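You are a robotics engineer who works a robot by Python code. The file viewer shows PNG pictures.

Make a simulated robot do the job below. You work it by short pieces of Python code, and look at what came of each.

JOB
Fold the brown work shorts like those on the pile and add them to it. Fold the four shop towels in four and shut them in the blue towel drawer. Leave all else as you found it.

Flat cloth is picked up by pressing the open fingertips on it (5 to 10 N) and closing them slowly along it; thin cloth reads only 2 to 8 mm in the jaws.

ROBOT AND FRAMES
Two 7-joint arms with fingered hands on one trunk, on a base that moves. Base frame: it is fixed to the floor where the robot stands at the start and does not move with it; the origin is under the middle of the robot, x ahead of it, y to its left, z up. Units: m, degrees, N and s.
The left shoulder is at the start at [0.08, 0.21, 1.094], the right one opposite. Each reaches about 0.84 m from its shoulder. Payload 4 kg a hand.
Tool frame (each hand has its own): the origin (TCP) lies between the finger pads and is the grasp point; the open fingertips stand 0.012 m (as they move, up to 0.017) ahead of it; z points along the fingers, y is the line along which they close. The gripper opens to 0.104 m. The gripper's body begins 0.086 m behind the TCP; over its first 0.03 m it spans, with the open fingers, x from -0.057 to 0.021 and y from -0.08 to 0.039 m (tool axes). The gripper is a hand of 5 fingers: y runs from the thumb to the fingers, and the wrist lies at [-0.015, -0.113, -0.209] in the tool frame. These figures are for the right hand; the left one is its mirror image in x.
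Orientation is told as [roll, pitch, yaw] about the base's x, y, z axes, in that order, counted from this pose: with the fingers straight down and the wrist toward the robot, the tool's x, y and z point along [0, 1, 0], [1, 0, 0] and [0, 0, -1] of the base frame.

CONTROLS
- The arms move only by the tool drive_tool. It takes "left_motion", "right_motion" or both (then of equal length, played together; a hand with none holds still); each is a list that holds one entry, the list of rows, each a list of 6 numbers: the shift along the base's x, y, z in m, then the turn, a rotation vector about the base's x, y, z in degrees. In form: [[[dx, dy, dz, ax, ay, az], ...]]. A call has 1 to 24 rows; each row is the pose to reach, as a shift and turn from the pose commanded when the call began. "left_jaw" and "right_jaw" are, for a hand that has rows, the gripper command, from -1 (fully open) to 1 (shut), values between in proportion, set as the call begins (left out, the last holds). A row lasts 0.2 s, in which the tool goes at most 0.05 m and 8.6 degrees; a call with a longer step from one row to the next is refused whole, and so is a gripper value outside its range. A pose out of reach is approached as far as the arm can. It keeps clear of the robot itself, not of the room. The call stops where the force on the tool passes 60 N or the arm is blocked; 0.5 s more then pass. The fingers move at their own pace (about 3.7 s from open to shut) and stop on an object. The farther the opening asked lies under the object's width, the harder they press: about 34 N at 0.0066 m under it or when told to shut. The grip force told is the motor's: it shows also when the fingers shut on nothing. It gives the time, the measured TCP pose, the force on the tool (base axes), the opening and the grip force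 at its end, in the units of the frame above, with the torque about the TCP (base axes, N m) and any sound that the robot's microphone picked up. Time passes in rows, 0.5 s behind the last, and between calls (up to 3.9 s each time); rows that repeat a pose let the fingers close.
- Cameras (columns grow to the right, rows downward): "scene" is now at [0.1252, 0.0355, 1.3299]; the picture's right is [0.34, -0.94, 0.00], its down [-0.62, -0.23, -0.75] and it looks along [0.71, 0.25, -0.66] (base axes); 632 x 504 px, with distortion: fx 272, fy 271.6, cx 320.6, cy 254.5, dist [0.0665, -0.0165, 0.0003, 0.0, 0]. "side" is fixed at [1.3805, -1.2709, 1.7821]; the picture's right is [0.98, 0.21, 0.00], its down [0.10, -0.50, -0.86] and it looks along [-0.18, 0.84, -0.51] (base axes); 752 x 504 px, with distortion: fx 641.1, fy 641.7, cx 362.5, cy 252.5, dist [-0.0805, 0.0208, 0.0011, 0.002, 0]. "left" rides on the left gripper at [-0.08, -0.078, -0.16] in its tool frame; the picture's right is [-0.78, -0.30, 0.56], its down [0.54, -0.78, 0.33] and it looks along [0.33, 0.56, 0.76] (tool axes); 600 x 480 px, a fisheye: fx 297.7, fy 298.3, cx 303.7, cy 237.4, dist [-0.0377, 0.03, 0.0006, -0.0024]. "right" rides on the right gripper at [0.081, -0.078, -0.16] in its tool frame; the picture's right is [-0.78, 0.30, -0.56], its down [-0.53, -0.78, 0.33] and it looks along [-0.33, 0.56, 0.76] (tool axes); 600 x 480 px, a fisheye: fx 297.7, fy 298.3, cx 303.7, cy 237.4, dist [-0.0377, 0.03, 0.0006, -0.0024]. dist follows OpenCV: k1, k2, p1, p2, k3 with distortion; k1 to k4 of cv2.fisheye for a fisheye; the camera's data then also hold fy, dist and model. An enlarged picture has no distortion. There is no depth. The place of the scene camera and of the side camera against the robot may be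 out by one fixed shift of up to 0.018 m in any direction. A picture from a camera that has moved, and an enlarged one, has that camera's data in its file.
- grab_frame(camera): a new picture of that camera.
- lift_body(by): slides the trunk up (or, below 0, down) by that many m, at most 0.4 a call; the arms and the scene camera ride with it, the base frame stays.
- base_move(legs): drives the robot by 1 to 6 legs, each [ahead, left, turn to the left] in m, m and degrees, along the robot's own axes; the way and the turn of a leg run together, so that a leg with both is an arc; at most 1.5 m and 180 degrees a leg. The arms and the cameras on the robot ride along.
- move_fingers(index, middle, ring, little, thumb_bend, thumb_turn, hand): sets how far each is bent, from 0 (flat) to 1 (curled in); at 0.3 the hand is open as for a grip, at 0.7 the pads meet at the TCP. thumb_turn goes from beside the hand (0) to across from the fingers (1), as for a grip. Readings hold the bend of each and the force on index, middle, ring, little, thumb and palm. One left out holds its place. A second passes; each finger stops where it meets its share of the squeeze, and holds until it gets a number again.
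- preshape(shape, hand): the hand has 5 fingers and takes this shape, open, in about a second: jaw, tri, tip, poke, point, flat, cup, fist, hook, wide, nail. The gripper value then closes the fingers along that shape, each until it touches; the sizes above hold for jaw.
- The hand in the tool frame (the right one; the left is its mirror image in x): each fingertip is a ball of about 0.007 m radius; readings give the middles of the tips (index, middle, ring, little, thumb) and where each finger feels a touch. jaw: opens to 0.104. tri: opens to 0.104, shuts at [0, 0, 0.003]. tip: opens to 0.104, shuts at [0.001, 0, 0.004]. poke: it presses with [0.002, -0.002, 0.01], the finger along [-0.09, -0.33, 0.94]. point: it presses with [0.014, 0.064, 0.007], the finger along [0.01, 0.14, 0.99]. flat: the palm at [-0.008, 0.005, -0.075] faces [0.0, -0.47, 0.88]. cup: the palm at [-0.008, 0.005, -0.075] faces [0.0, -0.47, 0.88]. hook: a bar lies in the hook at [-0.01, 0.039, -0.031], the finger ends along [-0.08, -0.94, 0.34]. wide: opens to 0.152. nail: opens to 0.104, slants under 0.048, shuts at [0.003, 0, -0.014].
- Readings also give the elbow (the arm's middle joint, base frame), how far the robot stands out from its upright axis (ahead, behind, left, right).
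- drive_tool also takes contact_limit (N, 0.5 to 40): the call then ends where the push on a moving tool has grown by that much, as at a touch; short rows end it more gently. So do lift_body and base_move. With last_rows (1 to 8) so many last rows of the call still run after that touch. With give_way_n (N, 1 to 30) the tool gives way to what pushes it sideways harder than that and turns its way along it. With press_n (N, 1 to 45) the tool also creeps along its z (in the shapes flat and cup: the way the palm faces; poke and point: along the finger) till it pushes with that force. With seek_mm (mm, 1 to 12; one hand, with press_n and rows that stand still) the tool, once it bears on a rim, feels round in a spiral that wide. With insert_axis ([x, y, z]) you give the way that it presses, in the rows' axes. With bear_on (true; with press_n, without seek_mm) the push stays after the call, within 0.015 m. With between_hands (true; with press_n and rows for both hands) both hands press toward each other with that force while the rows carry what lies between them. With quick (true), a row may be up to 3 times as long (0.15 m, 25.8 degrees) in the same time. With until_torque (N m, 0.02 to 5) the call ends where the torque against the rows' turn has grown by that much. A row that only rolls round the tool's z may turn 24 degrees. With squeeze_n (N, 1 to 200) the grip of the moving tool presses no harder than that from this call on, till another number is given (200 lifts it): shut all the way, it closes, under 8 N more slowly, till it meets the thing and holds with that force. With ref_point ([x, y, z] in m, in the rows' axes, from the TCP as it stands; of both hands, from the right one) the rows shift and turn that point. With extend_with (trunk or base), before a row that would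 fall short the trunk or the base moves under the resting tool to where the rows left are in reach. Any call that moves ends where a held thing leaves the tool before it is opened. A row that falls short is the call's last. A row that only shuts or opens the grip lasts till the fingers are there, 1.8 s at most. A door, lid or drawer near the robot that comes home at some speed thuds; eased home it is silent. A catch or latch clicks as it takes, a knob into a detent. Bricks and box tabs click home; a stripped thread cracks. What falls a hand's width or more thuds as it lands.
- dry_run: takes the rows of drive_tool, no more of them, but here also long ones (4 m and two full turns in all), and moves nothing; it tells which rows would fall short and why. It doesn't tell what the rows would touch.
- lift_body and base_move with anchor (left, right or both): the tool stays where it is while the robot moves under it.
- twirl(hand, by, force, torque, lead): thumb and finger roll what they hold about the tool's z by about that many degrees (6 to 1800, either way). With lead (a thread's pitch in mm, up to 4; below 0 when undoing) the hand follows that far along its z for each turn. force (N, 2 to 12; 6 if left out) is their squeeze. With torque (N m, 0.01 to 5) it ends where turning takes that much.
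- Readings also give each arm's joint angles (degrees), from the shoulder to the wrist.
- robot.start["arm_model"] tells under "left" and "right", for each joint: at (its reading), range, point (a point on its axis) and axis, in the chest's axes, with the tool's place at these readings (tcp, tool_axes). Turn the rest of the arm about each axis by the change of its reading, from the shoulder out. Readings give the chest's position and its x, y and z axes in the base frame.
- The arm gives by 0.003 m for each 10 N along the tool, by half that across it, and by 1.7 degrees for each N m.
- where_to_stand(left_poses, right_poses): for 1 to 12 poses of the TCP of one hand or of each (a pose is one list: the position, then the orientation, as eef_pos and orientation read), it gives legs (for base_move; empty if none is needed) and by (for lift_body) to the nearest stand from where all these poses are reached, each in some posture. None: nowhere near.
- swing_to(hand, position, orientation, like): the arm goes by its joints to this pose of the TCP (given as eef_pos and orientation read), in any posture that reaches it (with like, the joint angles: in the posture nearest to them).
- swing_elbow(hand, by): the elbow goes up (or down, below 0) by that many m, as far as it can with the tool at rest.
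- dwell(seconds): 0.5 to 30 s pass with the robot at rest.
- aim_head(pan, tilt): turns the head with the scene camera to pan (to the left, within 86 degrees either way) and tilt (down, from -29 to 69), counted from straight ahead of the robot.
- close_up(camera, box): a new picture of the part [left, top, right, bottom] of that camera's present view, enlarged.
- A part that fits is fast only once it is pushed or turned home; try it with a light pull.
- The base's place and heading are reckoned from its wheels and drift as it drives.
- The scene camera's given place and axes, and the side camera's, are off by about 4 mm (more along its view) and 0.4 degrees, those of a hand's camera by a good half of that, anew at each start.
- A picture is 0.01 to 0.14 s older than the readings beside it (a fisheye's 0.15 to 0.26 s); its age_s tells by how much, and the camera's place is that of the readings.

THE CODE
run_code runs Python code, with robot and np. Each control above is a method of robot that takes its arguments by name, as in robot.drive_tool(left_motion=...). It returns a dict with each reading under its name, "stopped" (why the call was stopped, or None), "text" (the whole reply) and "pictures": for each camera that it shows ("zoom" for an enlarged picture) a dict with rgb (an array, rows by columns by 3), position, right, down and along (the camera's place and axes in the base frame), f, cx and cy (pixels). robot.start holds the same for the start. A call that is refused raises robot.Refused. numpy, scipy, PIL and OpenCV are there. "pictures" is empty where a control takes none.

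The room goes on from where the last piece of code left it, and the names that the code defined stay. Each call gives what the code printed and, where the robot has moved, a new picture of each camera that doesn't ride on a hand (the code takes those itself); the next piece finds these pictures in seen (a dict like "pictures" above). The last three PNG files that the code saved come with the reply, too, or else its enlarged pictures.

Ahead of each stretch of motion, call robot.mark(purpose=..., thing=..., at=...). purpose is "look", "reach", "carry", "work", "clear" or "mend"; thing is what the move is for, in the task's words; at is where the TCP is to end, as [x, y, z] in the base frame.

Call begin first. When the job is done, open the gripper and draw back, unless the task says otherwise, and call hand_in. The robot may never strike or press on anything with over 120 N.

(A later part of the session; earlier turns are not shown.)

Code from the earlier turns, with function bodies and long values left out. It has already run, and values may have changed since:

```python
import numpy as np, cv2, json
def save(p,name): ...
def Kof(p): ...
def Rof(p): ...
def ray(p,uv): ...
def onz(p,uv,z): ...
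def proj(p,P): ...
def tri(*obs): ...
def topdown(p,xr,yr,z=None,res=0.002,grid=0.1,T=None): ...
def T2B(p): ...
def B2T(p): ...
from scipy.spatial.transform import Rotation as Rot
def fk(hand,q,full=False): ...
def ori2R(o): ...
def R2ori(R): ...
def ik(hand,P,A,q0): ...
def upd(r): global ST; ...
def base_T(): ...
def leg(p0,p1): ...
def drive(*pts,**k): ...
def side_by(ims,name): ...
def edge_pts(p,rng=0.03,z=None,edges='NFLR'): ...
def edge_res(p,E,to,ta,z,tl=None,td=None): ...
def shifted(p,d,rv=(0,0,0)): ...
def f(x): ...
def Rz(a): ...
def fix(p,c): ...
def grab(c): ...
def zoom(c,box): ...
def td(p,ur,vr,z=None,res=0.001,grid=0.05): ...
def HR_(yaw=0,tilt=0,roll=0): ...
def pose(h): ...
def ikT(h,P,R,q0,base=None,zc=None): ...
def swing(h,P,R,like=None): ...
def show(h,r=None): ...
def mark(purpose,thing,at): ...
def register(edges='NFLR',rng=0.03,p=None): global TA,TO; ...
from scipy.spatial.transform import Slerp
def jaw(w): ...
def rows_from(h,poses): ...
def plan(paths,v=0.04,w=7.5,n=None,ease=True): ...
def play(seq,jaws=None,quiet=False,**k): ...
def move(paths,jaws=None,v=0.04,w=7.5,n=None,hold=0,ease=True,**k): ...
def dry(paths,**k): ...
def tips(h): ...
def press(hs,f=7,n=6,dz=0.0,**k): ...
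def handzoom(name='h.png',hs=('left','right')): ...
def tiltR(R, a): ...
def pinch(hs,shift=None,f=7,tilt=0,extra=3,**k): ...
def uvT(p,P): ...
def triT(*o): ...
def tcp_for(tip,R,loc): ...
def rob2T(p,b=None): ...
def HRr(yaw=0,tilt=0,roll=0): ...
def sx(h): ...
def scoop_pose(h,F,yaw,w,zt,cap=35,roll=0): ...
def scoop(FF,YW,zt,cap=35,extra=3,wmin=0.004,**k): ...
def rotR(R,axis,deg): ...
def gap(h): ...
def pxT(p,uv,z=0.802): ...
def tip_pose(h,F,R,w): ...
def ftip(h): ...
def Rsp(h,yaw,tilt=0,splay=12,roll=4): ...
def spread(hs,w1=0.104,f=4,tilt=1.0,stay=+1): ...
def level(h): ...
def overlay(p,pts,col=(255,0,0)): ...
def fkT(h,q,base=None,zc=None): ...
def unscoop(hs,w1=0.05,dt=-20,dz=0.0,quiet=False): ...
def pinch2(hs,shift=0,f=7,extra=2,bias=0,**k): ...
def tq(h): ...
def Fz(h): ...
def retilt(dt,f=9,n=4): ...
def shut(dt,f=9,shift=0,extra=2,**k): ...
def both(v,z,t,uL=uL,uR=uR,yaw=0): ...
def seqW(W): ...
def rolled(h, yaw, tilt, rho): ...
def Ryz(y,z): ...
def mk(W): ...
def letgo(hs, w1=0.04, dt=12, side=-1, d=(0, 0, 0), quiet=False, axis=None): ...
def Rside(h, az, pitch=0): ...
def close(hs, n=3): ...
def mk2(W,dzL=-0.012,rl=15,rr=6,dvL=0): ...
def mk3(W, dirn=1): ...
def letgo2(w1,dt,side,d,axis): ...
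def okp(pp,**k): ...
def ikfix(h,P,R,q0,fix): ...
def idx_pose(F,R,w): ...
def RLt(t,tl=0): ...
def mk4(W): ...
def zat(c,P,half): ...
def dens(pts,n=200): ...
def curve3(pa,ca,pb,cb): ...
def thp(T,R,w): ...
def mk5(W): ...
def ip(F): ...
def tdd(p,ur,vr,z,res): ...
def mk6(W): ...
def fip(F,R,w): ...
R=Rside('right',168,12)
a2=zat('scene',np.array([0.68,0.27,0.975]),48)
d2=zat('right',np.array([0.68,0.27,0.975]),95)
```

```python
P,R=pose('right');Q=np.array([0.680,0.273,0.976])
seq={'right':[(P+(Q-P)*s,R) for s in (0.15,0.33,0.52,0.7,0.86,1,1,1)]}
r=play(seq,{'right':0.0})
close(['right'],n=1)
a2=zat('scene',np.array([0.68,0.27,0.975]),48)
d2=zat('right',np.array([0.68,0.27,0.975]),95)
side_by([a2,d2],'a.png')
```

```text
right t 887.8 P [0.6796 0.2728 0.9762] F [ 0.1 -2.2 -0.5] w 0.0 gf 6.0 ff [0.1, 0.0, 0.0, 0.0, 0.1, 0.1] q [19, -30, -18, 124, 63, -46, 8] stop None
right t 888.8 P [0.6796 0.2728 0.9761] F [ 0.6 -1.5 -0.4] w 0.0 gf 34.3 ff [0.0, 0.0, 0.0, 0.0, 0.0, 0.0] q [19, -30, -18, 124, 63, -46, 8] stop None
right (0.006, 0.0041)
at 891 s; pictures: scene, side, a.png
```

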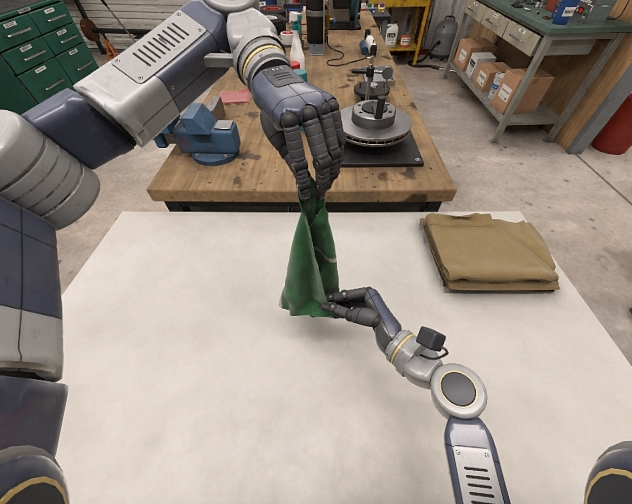

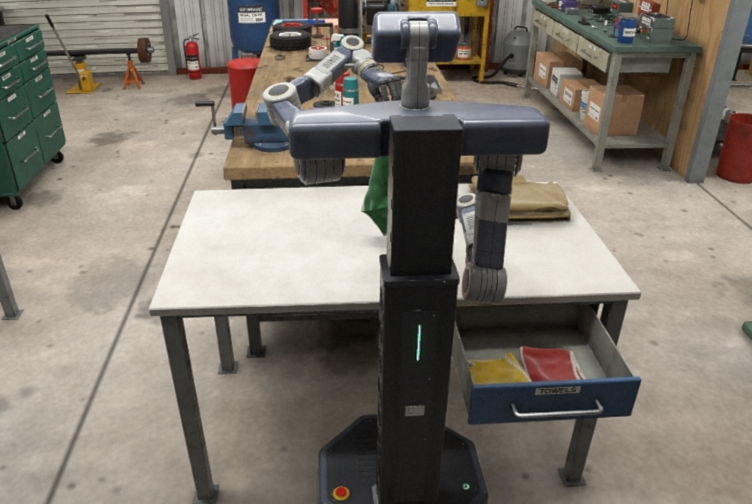

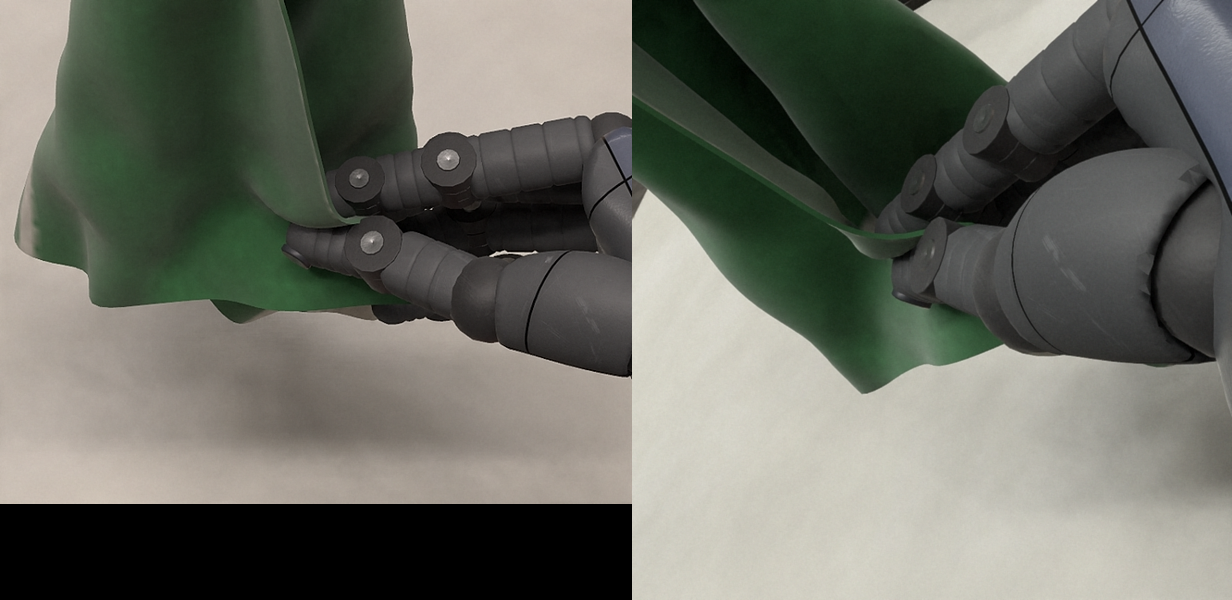

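```python
PL,RL=pose('left');PR,RR=pose('right');print(np.linalg.norm(PL-PR))
v0=0.51;uc=0.665
RRf=rolled('right',0,12,3);RLf=rolled('left',0,12,3)
slR=Slerp([0,1],Rot.from_matrix(np.array([RR,RRf])))
M0=(PL+PR)/2;M1=np.array([uc,v0,1.115]);d0=(PR-PL);d0/=np.linalg.norm(d0);d1=np.array([1,0,0.])
pl=[];pr=[]
for s,L in [(0.2,0.232),(0.4,0.225),(0.6,0.225),(0.8,0.232),(1,0.242)]:
    ang=np.arccos(d0@d1);dd=(np.sin((1-s)*ang)*d0+np.sin(s*ang)*d1)/np.sin(ang)
    M=M0+(M1-M0)*s+np.array([0,0,0.025*np.sin(np.pi*s)])
    yaw=-148*(1-s)**1.15
    pl.append((M-dd*L/2,HR_(yaw,28+(12-28)*s+6*np.sin(np.pi*s)) if s<1 else RLf));pr.append((M+dd*L/2,slR(s).as_matrix()))
pp={'left':pl,'right':pr}
print(okp(pp),len(plan(pp)['left']))
for x,y in zip(pl,pr):print(np.round(x[0],3),np.round(y[0],3))
```

```text
0.24180415629182236
(False, "left hand would fall short: row 15 (row 15: the arm would meet the robot's body; short by 0.007 m and 4.0 degrees; another posture of the arm reaches the last pose; with extend_with the robot looks for a place from which the rows ") 22
[0.622 0.343 1.221] [0.712 0.319 1.008]
[0.595 0.386 1.213] [0.738 0.366 1.041]
[0.572 0.428 1.193] [0.76  0.413 1.069]
[0.554 0.469 1.159] [0.776 0.461 1.092]
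[0.544 0.51  1.115] [0.786 0.51  1.115]
at 891 s; pictures: scene, side
```

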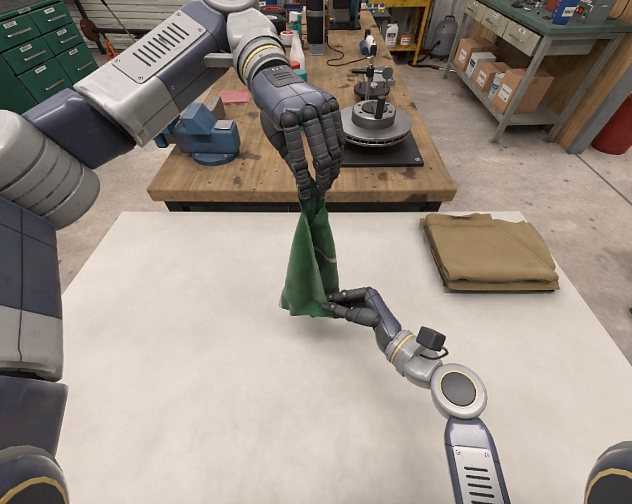

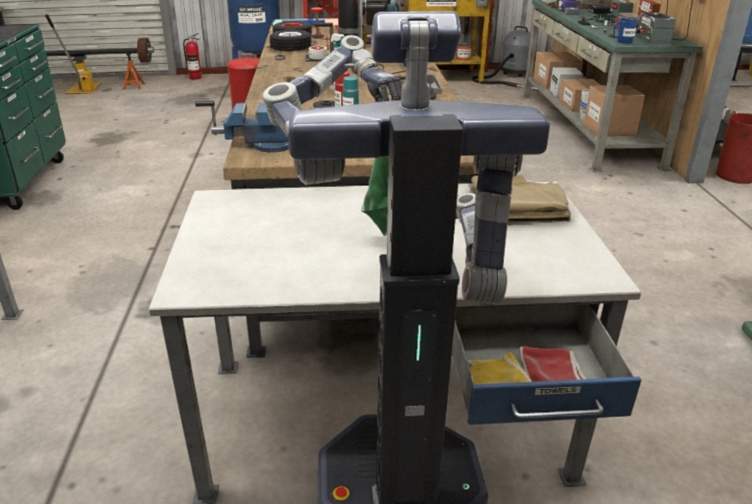

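```python
def mkspread(tm,tf,zb,zf=1.112,rho=3,ex=1.15):
    RRf=rolled('right',0,tf,rho);RLf=rolled('left',0,tf,rho)
    slR=Slerp([0,1],Rot.from_matrix(np.array([RR,RRf])));M1=np.array([uc,v0,zf])
    pl=[];pr=[]
    for s,L in [(0.2,0.232),(0.4,0.227),(0.6,0.228),(0.8,0.234),(1,0.242)]:
        ang=np.arccos(d0@d1);dd=(np.sin((1-s)*ang)*d0+np.sin(s*ang)*d1)/np.sin(ang)
        M=M0+(M1-M0)*s+np.array([0,0,zb*np.sin(np.pi*s)])
        pl.append((M-dd*L/2,HR_(-148*(1-s)**ex,28+(tf-28)*s+tm*np.sin(np.pi*s)) if s<1 else RLf));pr.append((M+dd*L/2,slR(s).as_matrix()))
    return {'left':pl,'right':pr}
for tm,tf,zb in [(6,12,0.0),(15,12,0.0),(15,18,0.01),(22,15,0.01),(25,20,0.0)]:
    print(tm,tf,zb,okp(mkspread(tm,tf,zb)))
```

```text
6 12 0.0 (False, "left hand would fall short: row 15 (row 15: the arm would meet the robot's body; short by 0.01 m and 6.0 degrees; another posture of the arm reaches the last pose; with extend_with the robot looks for a place from which the rows a")
15 12 0.0 (False, "left hand would fall short: row 15 (row 15: the arm would meet the robot's body; short by 0.003 m and 2.0 degrees; another posture of the arm reaches the last pose; with extend_with the robot looks for a place from which the rows ")
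15 18 0.01 (True, 'every row is in reach')
22 15 0.01 (True, 'every row is in reach')
25 20 0.0 (True, 'every row is in reach')
at 891 s; pictures: scene, side
```

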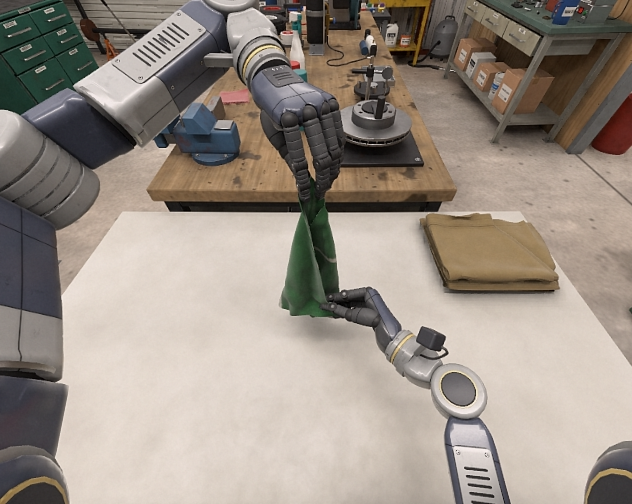

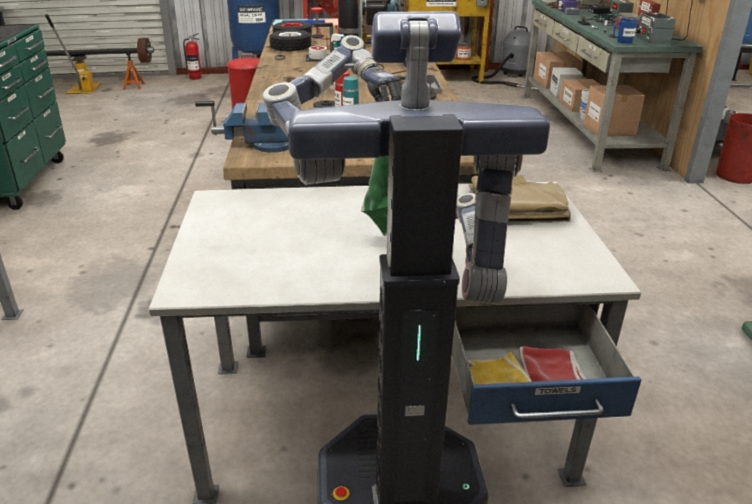

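```python
pp=mkspread(22,16,0.022);o=okp(pp);print(o)
if o[0]:
    mark('work','green shop towel',tuple(pp['right'][-1][0]))
    r=move(pp,v=0.035,w=7.2)
    a=zat('scene',np.array([uc,v0,0.97]),120);save(a,'a.png')
    b=grab('left');d=grab('right');side_by([b,d],'b.png')
```

```text
(True, 'every row is in reach')
left t 896.2 P [0.5439 0.5096 1.1121] F [0.1 1.7 0. ] w 0.0 gf 33.5 ff [0.1, 0.1, 0.0, 0.1, 0.0, 0.0] q [41, 102, -86, 96, 56, -63, 67] stop None
right t 896.2 P [0.7853 0.5101 1.1123] F [-0.3 -2.4  0.1] w 0.0 gf 33.8 ff [0.0, 0.0, 0.0, 0.0, 0.1, 0.0] q [12, 59, -32, 96, 14, -94, 28] stop None
at 899 s; pictures: scene, side, a.png, b.png
```

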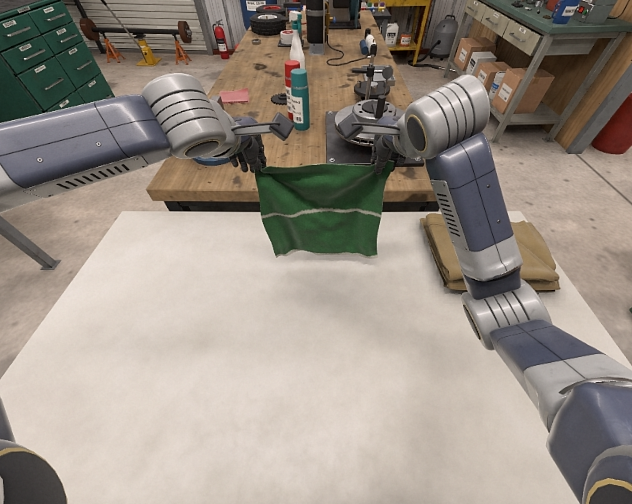

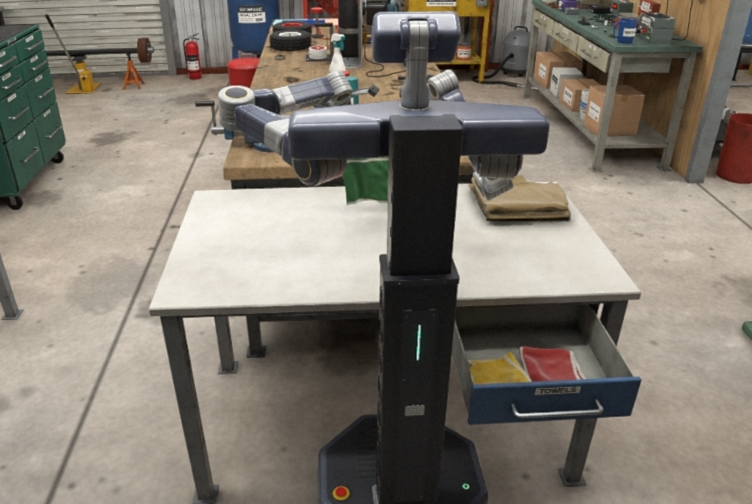

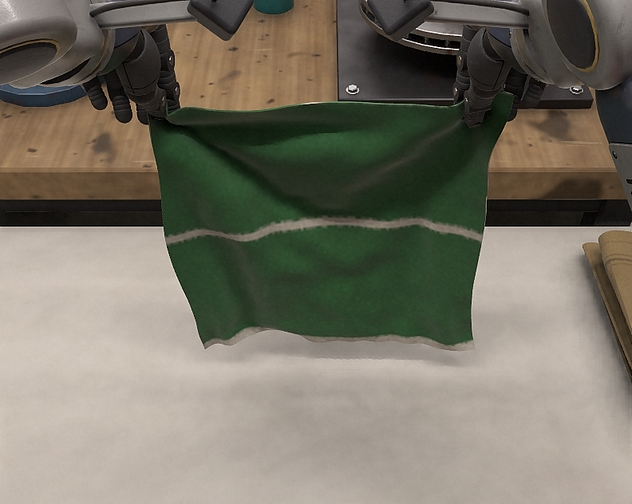

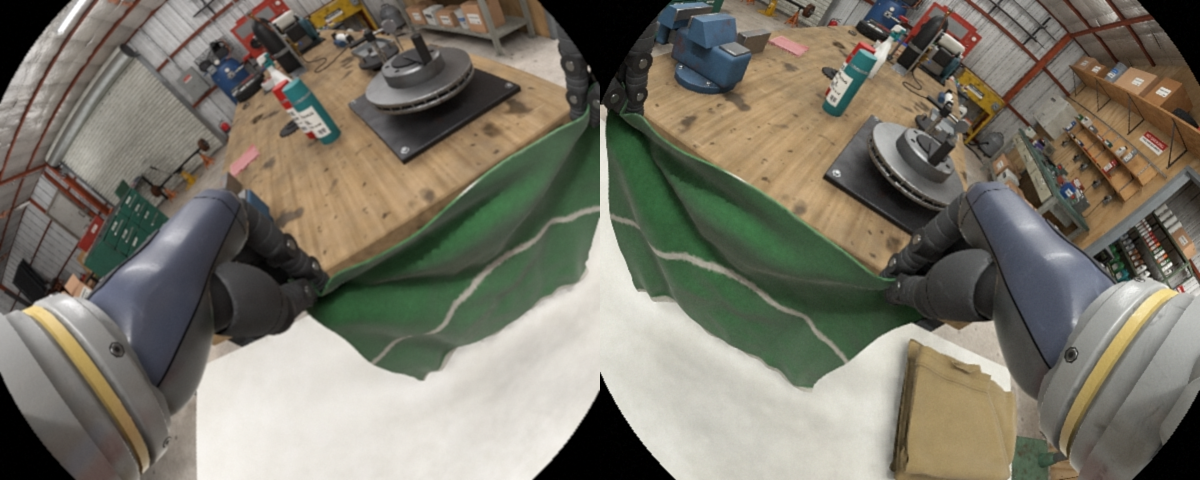

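```python
zl=zat('scene',pose('left')[0],28);zr=zat('scene',pose('right')[0],28)
side_by([zl,zr],'a.png')
bl=zat('left',pose('left')[0],60);br=zat('right',pose('right')[0],60)
side_by([bl,br],'b.png')
print('BL',triT((a,(205,349)),(b,(424,379)),(d,(652-600,298))))
print('BR',triT((a,(473,348)),(d,(812-600,388))))
print(uvT(zl,pose('left')[0]),uvT(zr,pose('right')[0]))
```

```text
BL (array([0.5485, 0.5133, 0.8134]), array([0.0081, 0.0072, 0.0127]))
BR (array([0.8332, 0.5156, 0.8211]), array([0.0007, 0.0007]))
[318.1143 254.7541] [325.1663 257.7812]
at 907 s; pictures: a.png, b.png
```

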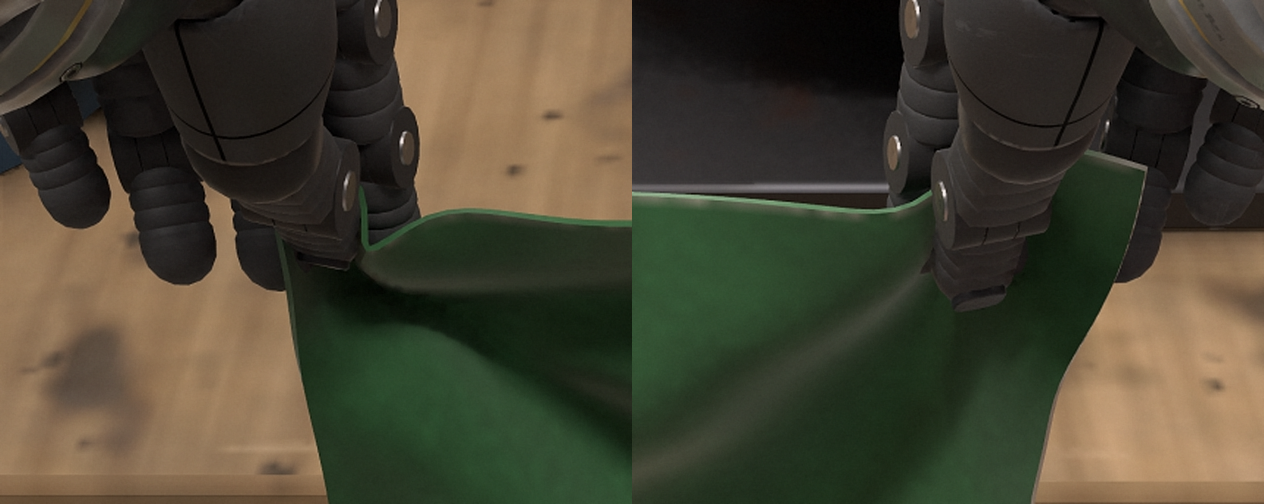

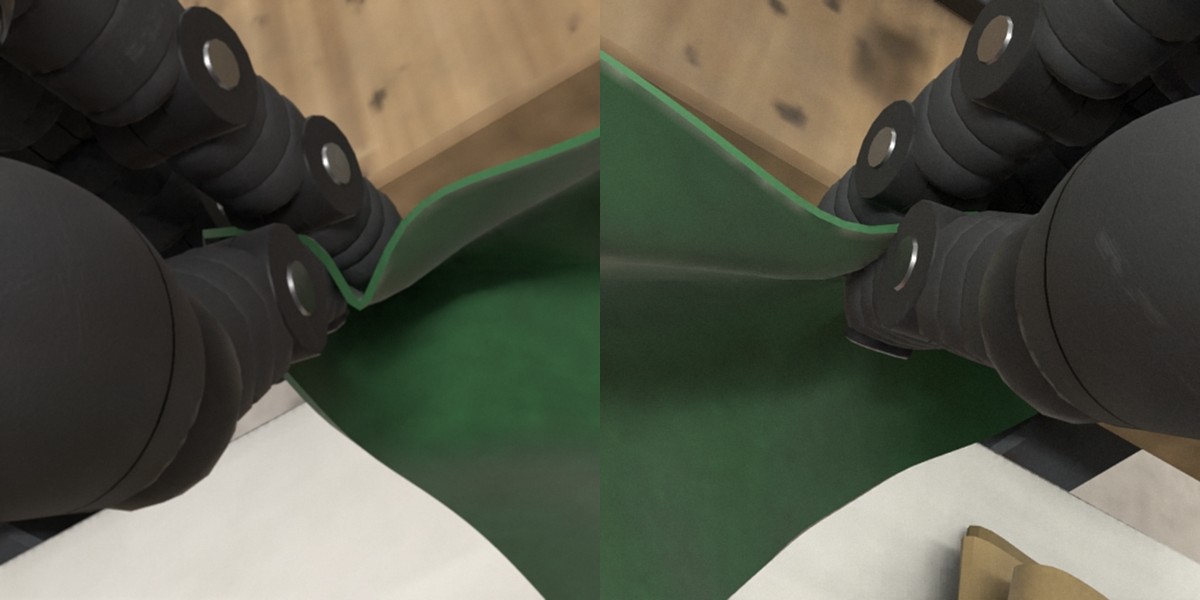

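```python
uL_,uR_=0.540,0.790
def mkS(W,rl=20,rr=3):
    return {'left':[((uL_,v,z+0.002),rolled('left',0,t,rl)) for v,z,t in W],'right':[((uR_,v,z),rolled('right',0,t,rr)) for v,z,t in W]}
W1=[(v0,1.09,10),(v0-0.06,1.036,10),(v0-0.148,0.972,10),(v0-0.237,0.934,6)]
pp=mkS(W1);print(okp(pp))
W2=[(v0-0.237+0.055,0.94,0),(v0-0.237+0.118,0.919,-6),(v0-0.237+0.17,0.87,-11),(v0-0.045,0.824,-13)]
print(okp(mkS(W1+W2)))
```

```text
(True, 'every row is in reach')
(True, 'every row is in reach')
at 907 s; pictures: scene, side
```

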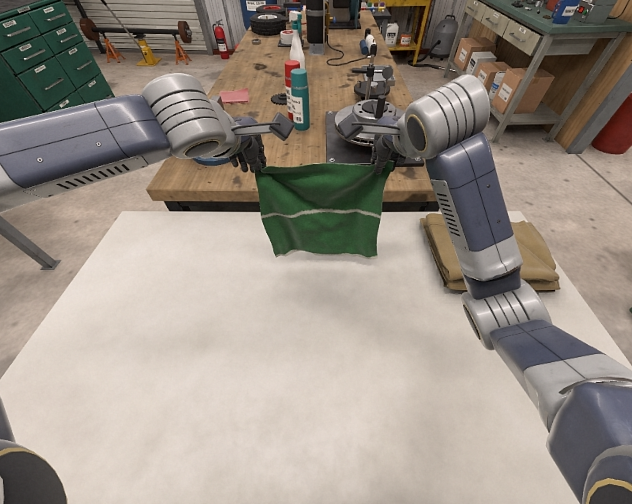

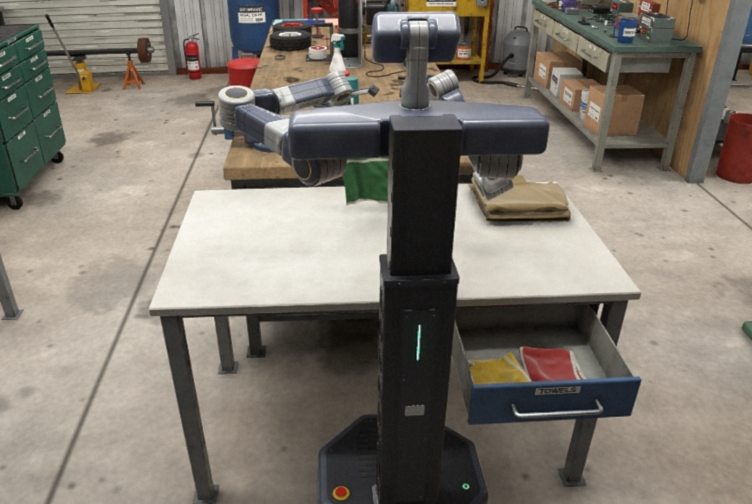

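```python
mark('work','green shop towel',(uR_,v0-0.237,0.934))
r=move(mkS(W1),v=0.03)
ps=grab('scene');a=zat('scene',np.array([uc,0.38,0.85]),120);save(a,'a.png')
td(a,(0.45,0.9),(0.25,0.58),z=0.802,res=0.0007).save('b.png')
b=grab('left');d=grab('right');side_by([b,d],'c.png')
```

```text
left t 910.0 P [0.5405 0.273  0.9357] F [0.9 0.8 0. ] w 0.0 gf 33.7 ff [0.0, 0.0, 0.1, 0.0, 0.0, 0.0] q [80, 69, -117, 136, 22, -54, 79] stop None
right t 910.0 P [0.7906 0.2733 0.934 ] F [-1.8 -0.8 -1. ] w 0.0 gf 34.1 ff [0.0, 0.0, 0.0, 0.1, 0.0, 0.1] q [27, -5, -49, 136, -15, -90, 16] stop None
at 914 s; pictures: scene, side, a.png, b.png, c.png
```

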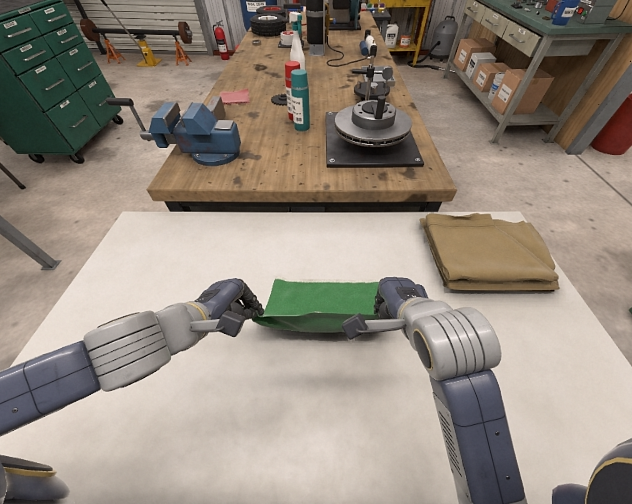

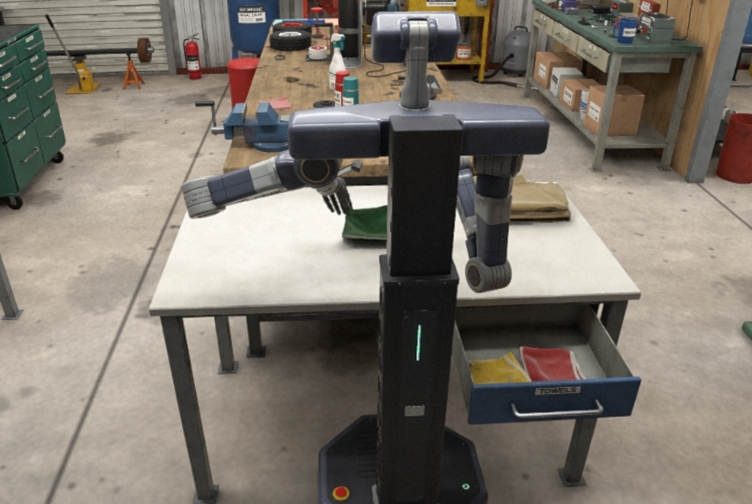

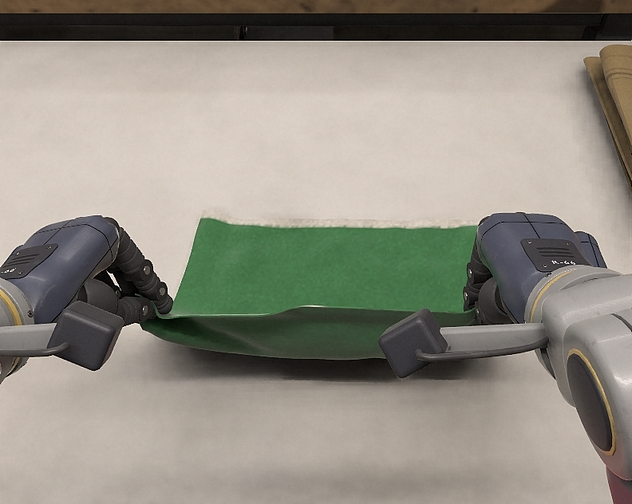

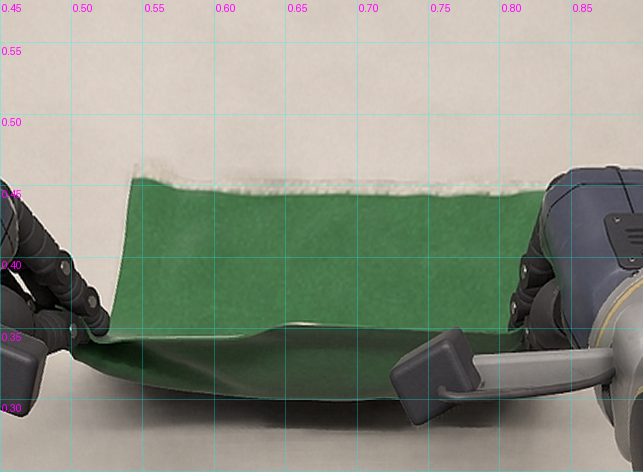

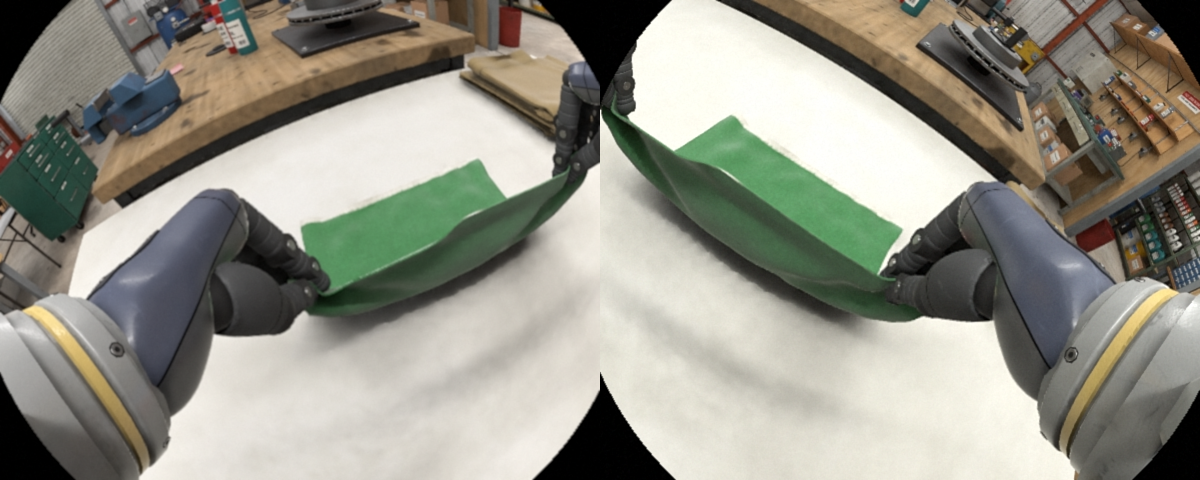

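```python
bl=zat('left',np.array([0.82,0.44,0.80]),60);br=zat('right',np.array([0.82,0.44,0.80]),70)
cl=zat('left',np.array([0.55,0.44,0.80]),70);cr=zat('right',np.array([0.55,0.44,0.80]),60)
side_by([td(bl,(0.74,0.9),(0.35,0.5),z=0.802,res=0.0004),td(br,(0.74,0.9),(0.35,0.5),z=0.802,res=0.0004)],'a.png')
side_by([td(cl,(0.47,0.63),(0.35,0.5),z=0.802,res=0.0004),td(cr,(0.47,0.63),(0.35,0.5),z=0.802,res=0.0004)],'b.png')
```

```text
at 922 s; pictures: a.png, b.png
```

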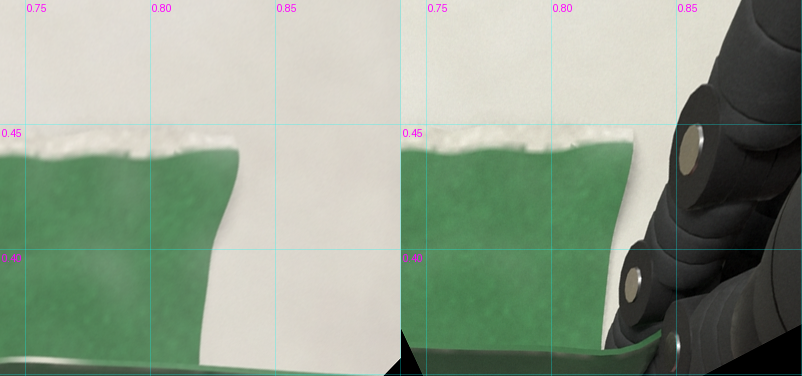

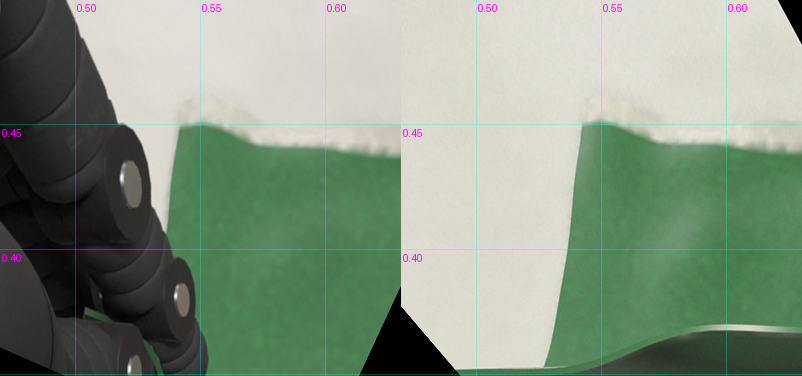

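```python
W2=[(0.312,0.935,0,0.003),(0.357,0.916,-6,0.008),(0.405,0.869,-11,0.014),(0.424,0.822,-13,0.017)]
pp={'left':[((uL_+du,v+du*0.5,z+0.003),rolled('left',0,t,18)) for v,z,t,du in W2],'right':[((uR_+du,v,z),rolled('right',0,t,3)) for v,z,t,du in W2]}
o=okp(pp);print(o)
if o[0]:
    mark('work','green shop towel',tuple(pp['right'][-1][0]))
    r=move(pp,v=0.025)
    a=zat('scene',np.array([0.68,0.38,0.81]),100);save(a,'a.png')
    bl=zat('left',pose('left')[0],110);br=zat('right',pose('right')[0],110);side_by([bl,br],'b.png')
    print(tips('left'))
```

```text
(True, 'every row is in reach')
left t 924.4 P [0.5575 0.4323 0.8251] F [1.4 0.7 0.3] w 0.0 gf 34.0 ff [0.1, 0.0, 0.1, 0.1, 0.0, 0.1] q [43, 69, -103, 84, 61, -48, 58] stop None
right t 924.4 P [0.8068 0.4235 0.8219] F [-3.6  0.1 -0.4] w 0.0 gf 33.4 ff [0.1, 0.0, 0.0, 0.0, 0.0, 0.0] q [22, 29, -43, 86, 13, -84, 23] stop None
[[0.5664 0.4388 0.821 ]
 [0.5478 0.4326 0.817 ]
 [0.5325 0.43   0.816 ]
 [0.5129 0.434  0.8227]
 [0.5564 0.4375 0.8237]]
at 928 s; pictures: scene, side, a.png, b.png
```

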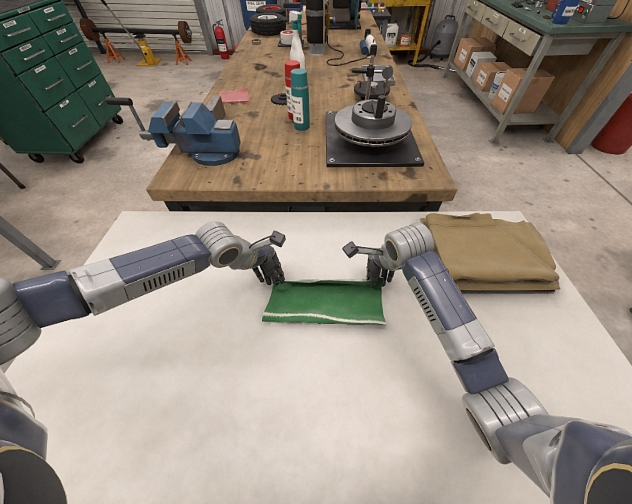

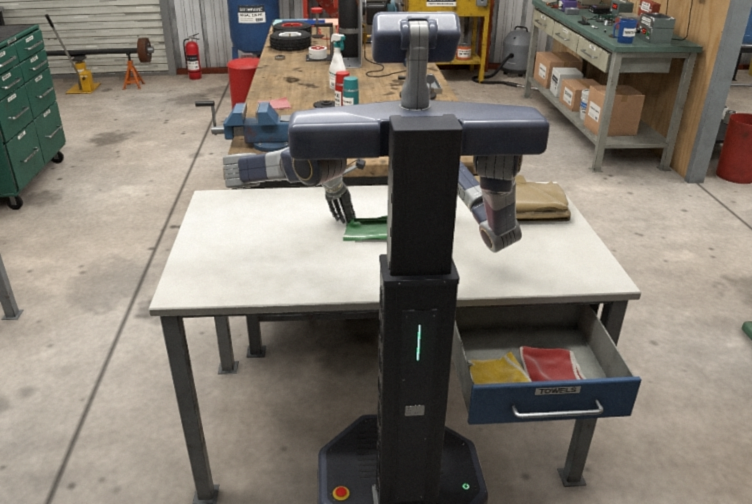

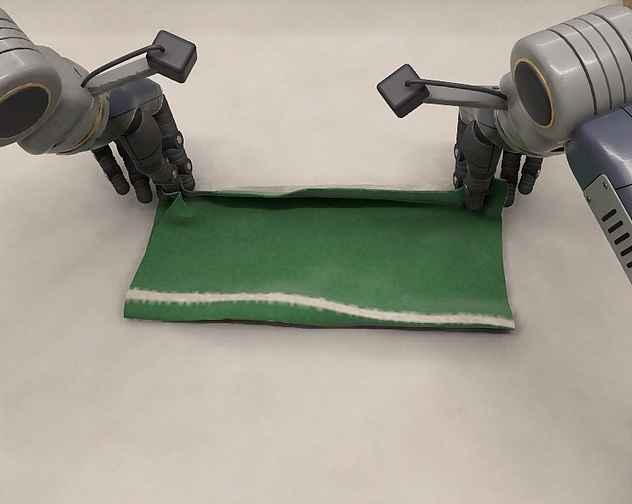

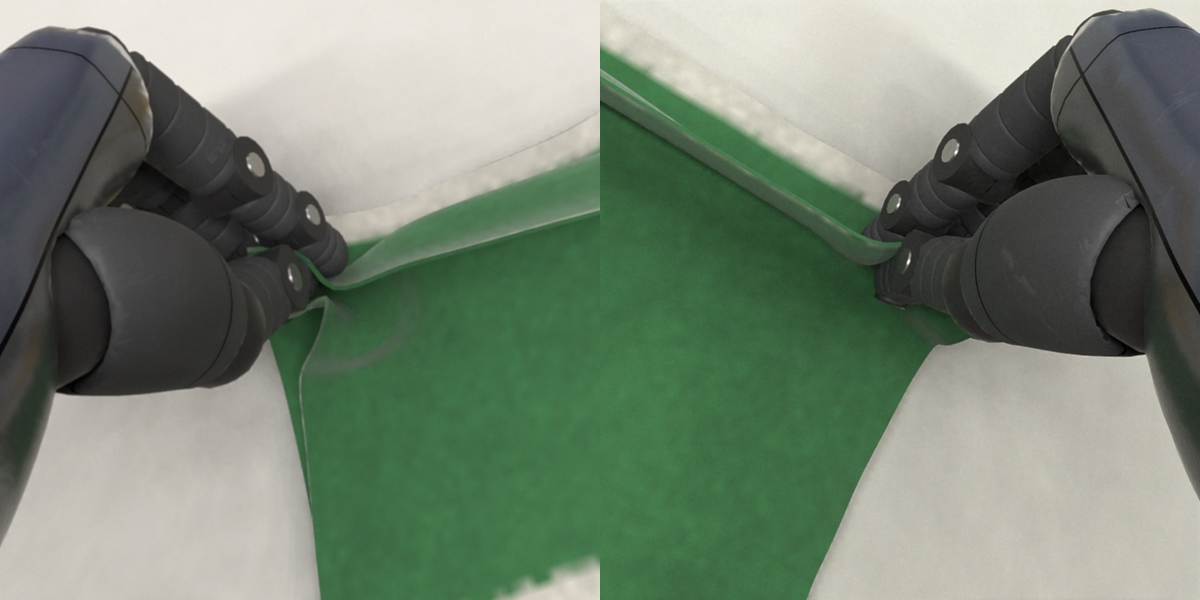

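```python
mark('clear','green shop towel',(0.807,0.46,0.84))
r=letgo(['left','right'],0.04,14,-1,d={'left':(-0.005,0.021,0.002),'right':(0.002,0.022,0.004)},axis=(1,0,0))
a=zat('scene',np.array([0.68,0.38,0.81]),100);save(a,'a.png')
bl=zat('left',pose('left')[0],110);br=zat('right',pose('right')[0],110);side_by([bl,br],'b.png')
```

```text
left t 930.5 P [0.5515 0.4721 0.8293] F [-1.   0.9 -0.5] w 0.0413 gf 0.1 ff [0.0, 0.1, 0.0, 0.1, 0.1, 0.0] q [45, 65, -103, 84, 42, -39, 64] stop None
right t 930.5 P [0.8087 0.4647 0.8282] F [0.7 1.2 0.1] w 0.0408 gf 0.2 ff [0.1, 0.0, 0.0, 0.0, 0.0, 0.0] q [24, 26, -44, 87, 6, -69, 23] stop None
at 930 s; pictures: scene, side, a.png, b.png
```

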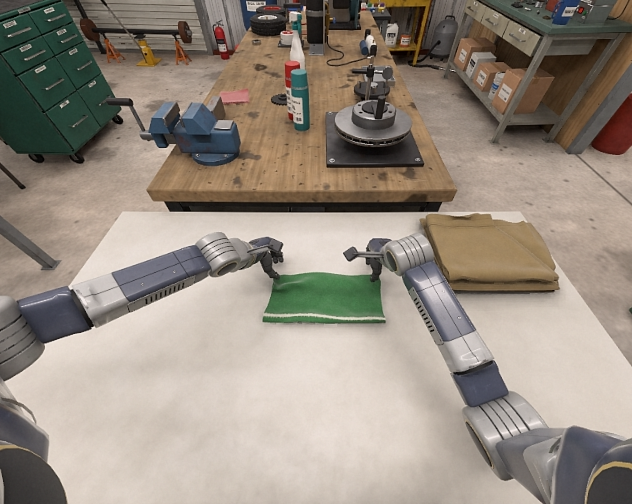

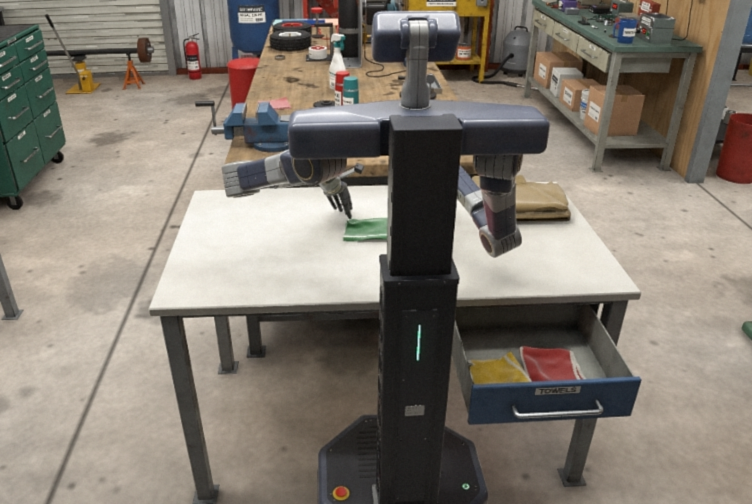

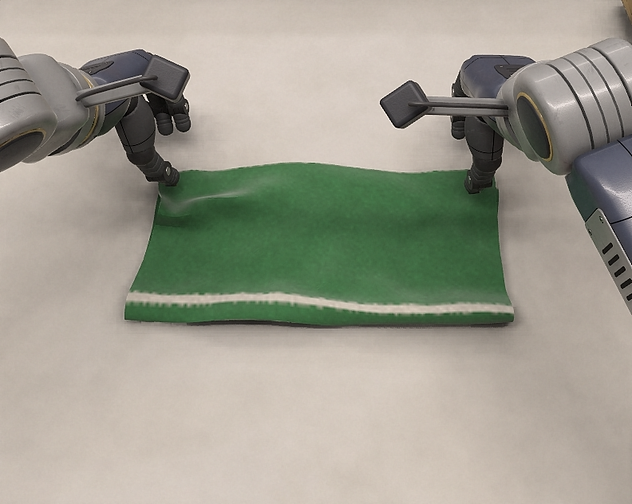

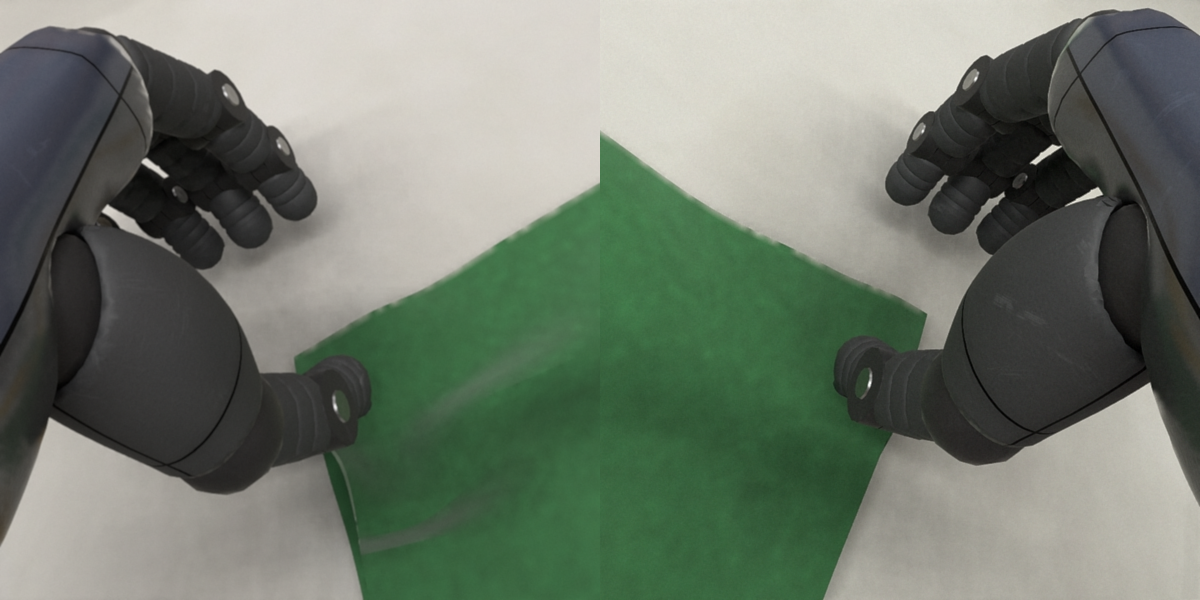

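```python
td(a,(0.47,0.9),(0.25,0.55),z=0.806,res=0.0006).save('a.png')
b=zat('left',np.array([0.68,0.42,0.80]),200);d=zat('right',np.array([0.68,0.42,0.80]),200)
side_by([b,d],'b.png')
```

```text
at 930 s; pictures: a.png, b.png
```

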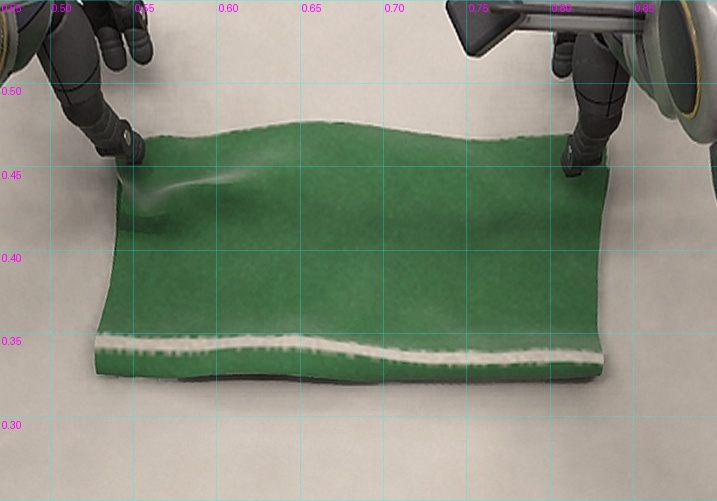

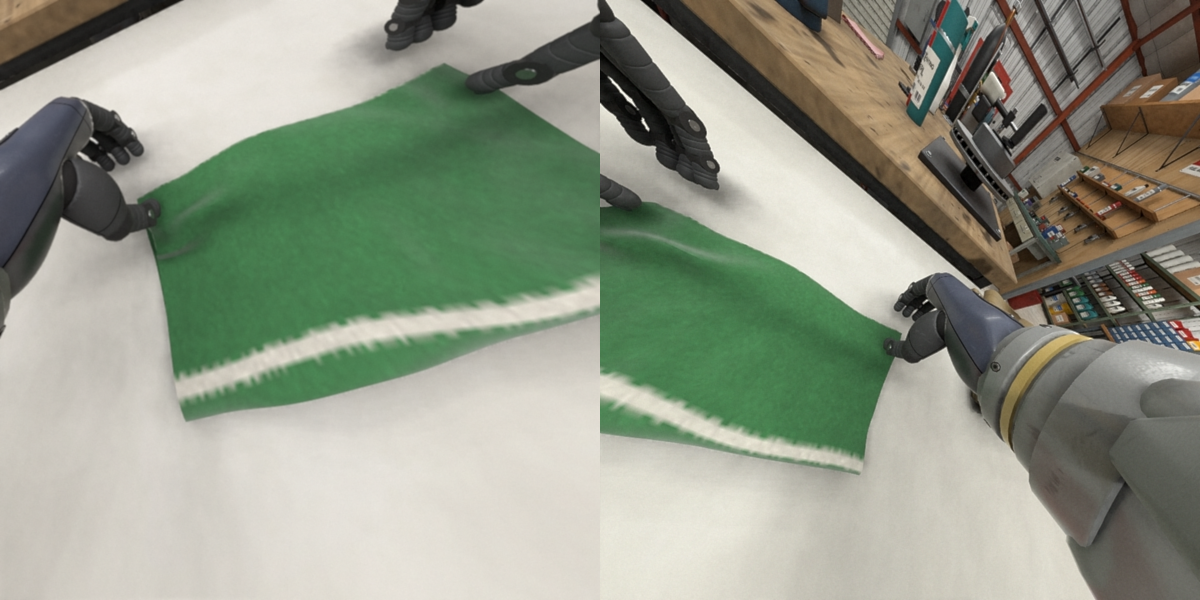

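```python
um=0.684;vL,vR=0.335,0.439
PL,RL=pose('left');PR,RR=pose('right')
pp={'left':[(PL+[0,-0.003,0.04],rolled('left',-8,1,14)),((0.60,0.39,0.885),rolled('left',-50,1,6)),((um-0.008,vL+0.003,0.86),HR_(-88,0.7)),((um,vL,0.819),HR_(-90,0.7))],
    'right':[(PR+[0,0,0.04],HR_(8,1)),((0.765,0.455,0.885),HR_(50,1)),((um+0.008,vR+0.002,0.86),HR_(88,0.7)),((um,vR,0.819),HR_(90,0.7))]}
print(okp(pp),len(plan(pp)['left']))
```

```text
(True, 'every row is in reach') 15
at 930 s; pictures: scene, side
```

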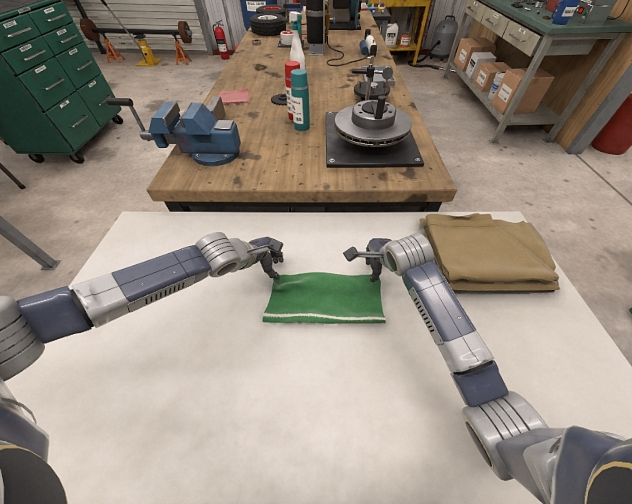

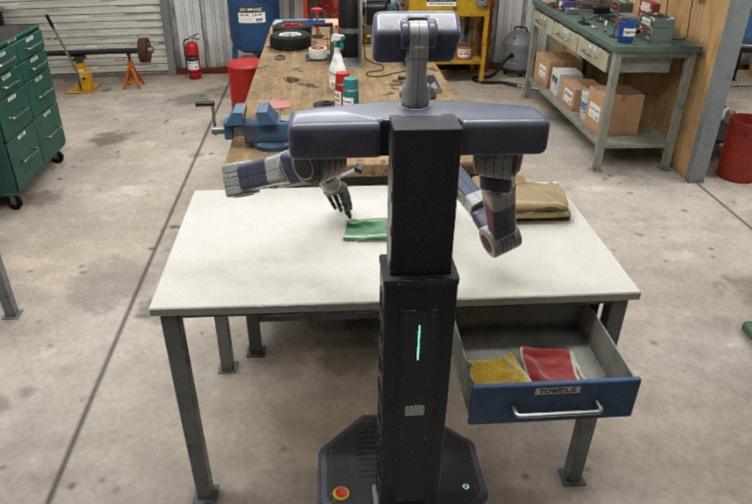

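```python
mark('reach','green shop towel',(um,vR,0.819))
r=move(pp,{'left':0.072,'right':0.072},v=0.03,w=7.0)
a=zat('scene',np.array([0.68,0.38,0.81]),100);save(a,'a.png')
td(a,(0.47,0.9),(0.25,0.55),z=0.806,res=0.0006).save('b.png')
print(tips('left'));print(tips('right'))
```

```text
left t 934.7 P [0.6845 0.3359 0.8191] F [-0.9  1.3  1.7] w 0.0702 gf 0.0 ff [0.1, 0.1, 0.0, 0.1, 0.1, 0.0] q [29, 69, -105, 83, 97, -43, -46] stop None
right t 934.7 P [0.6848 0.4395 0.8198] F [-1.6  0.3  0.5] w 0.0702 gf 0.0 ff [0.0, 0.0, 0.1, 0.1, 0.1, 0.0] q [12, 48, -47, 56, 67, -76, -68] stop None
[[0.7275 0.3299 0.816 ]
 [0.7275 0.3466 0.8151]
 [0.7285 0.3629 0.82  ]
 [0.7281 0.3789 0.8325]
 [0.6414 0.3357 0.8155]]
[[0.6413 0.433  0.8165]
 [0.6417 0.4501 0.8164]
 [0.6422 0.4665 0.8203]
 [0.6406 0.4815 0.8331]
 [0.7286 0.4395 0.8165]]
at 935 s; pictures: scene, side, a.png, b.png
```

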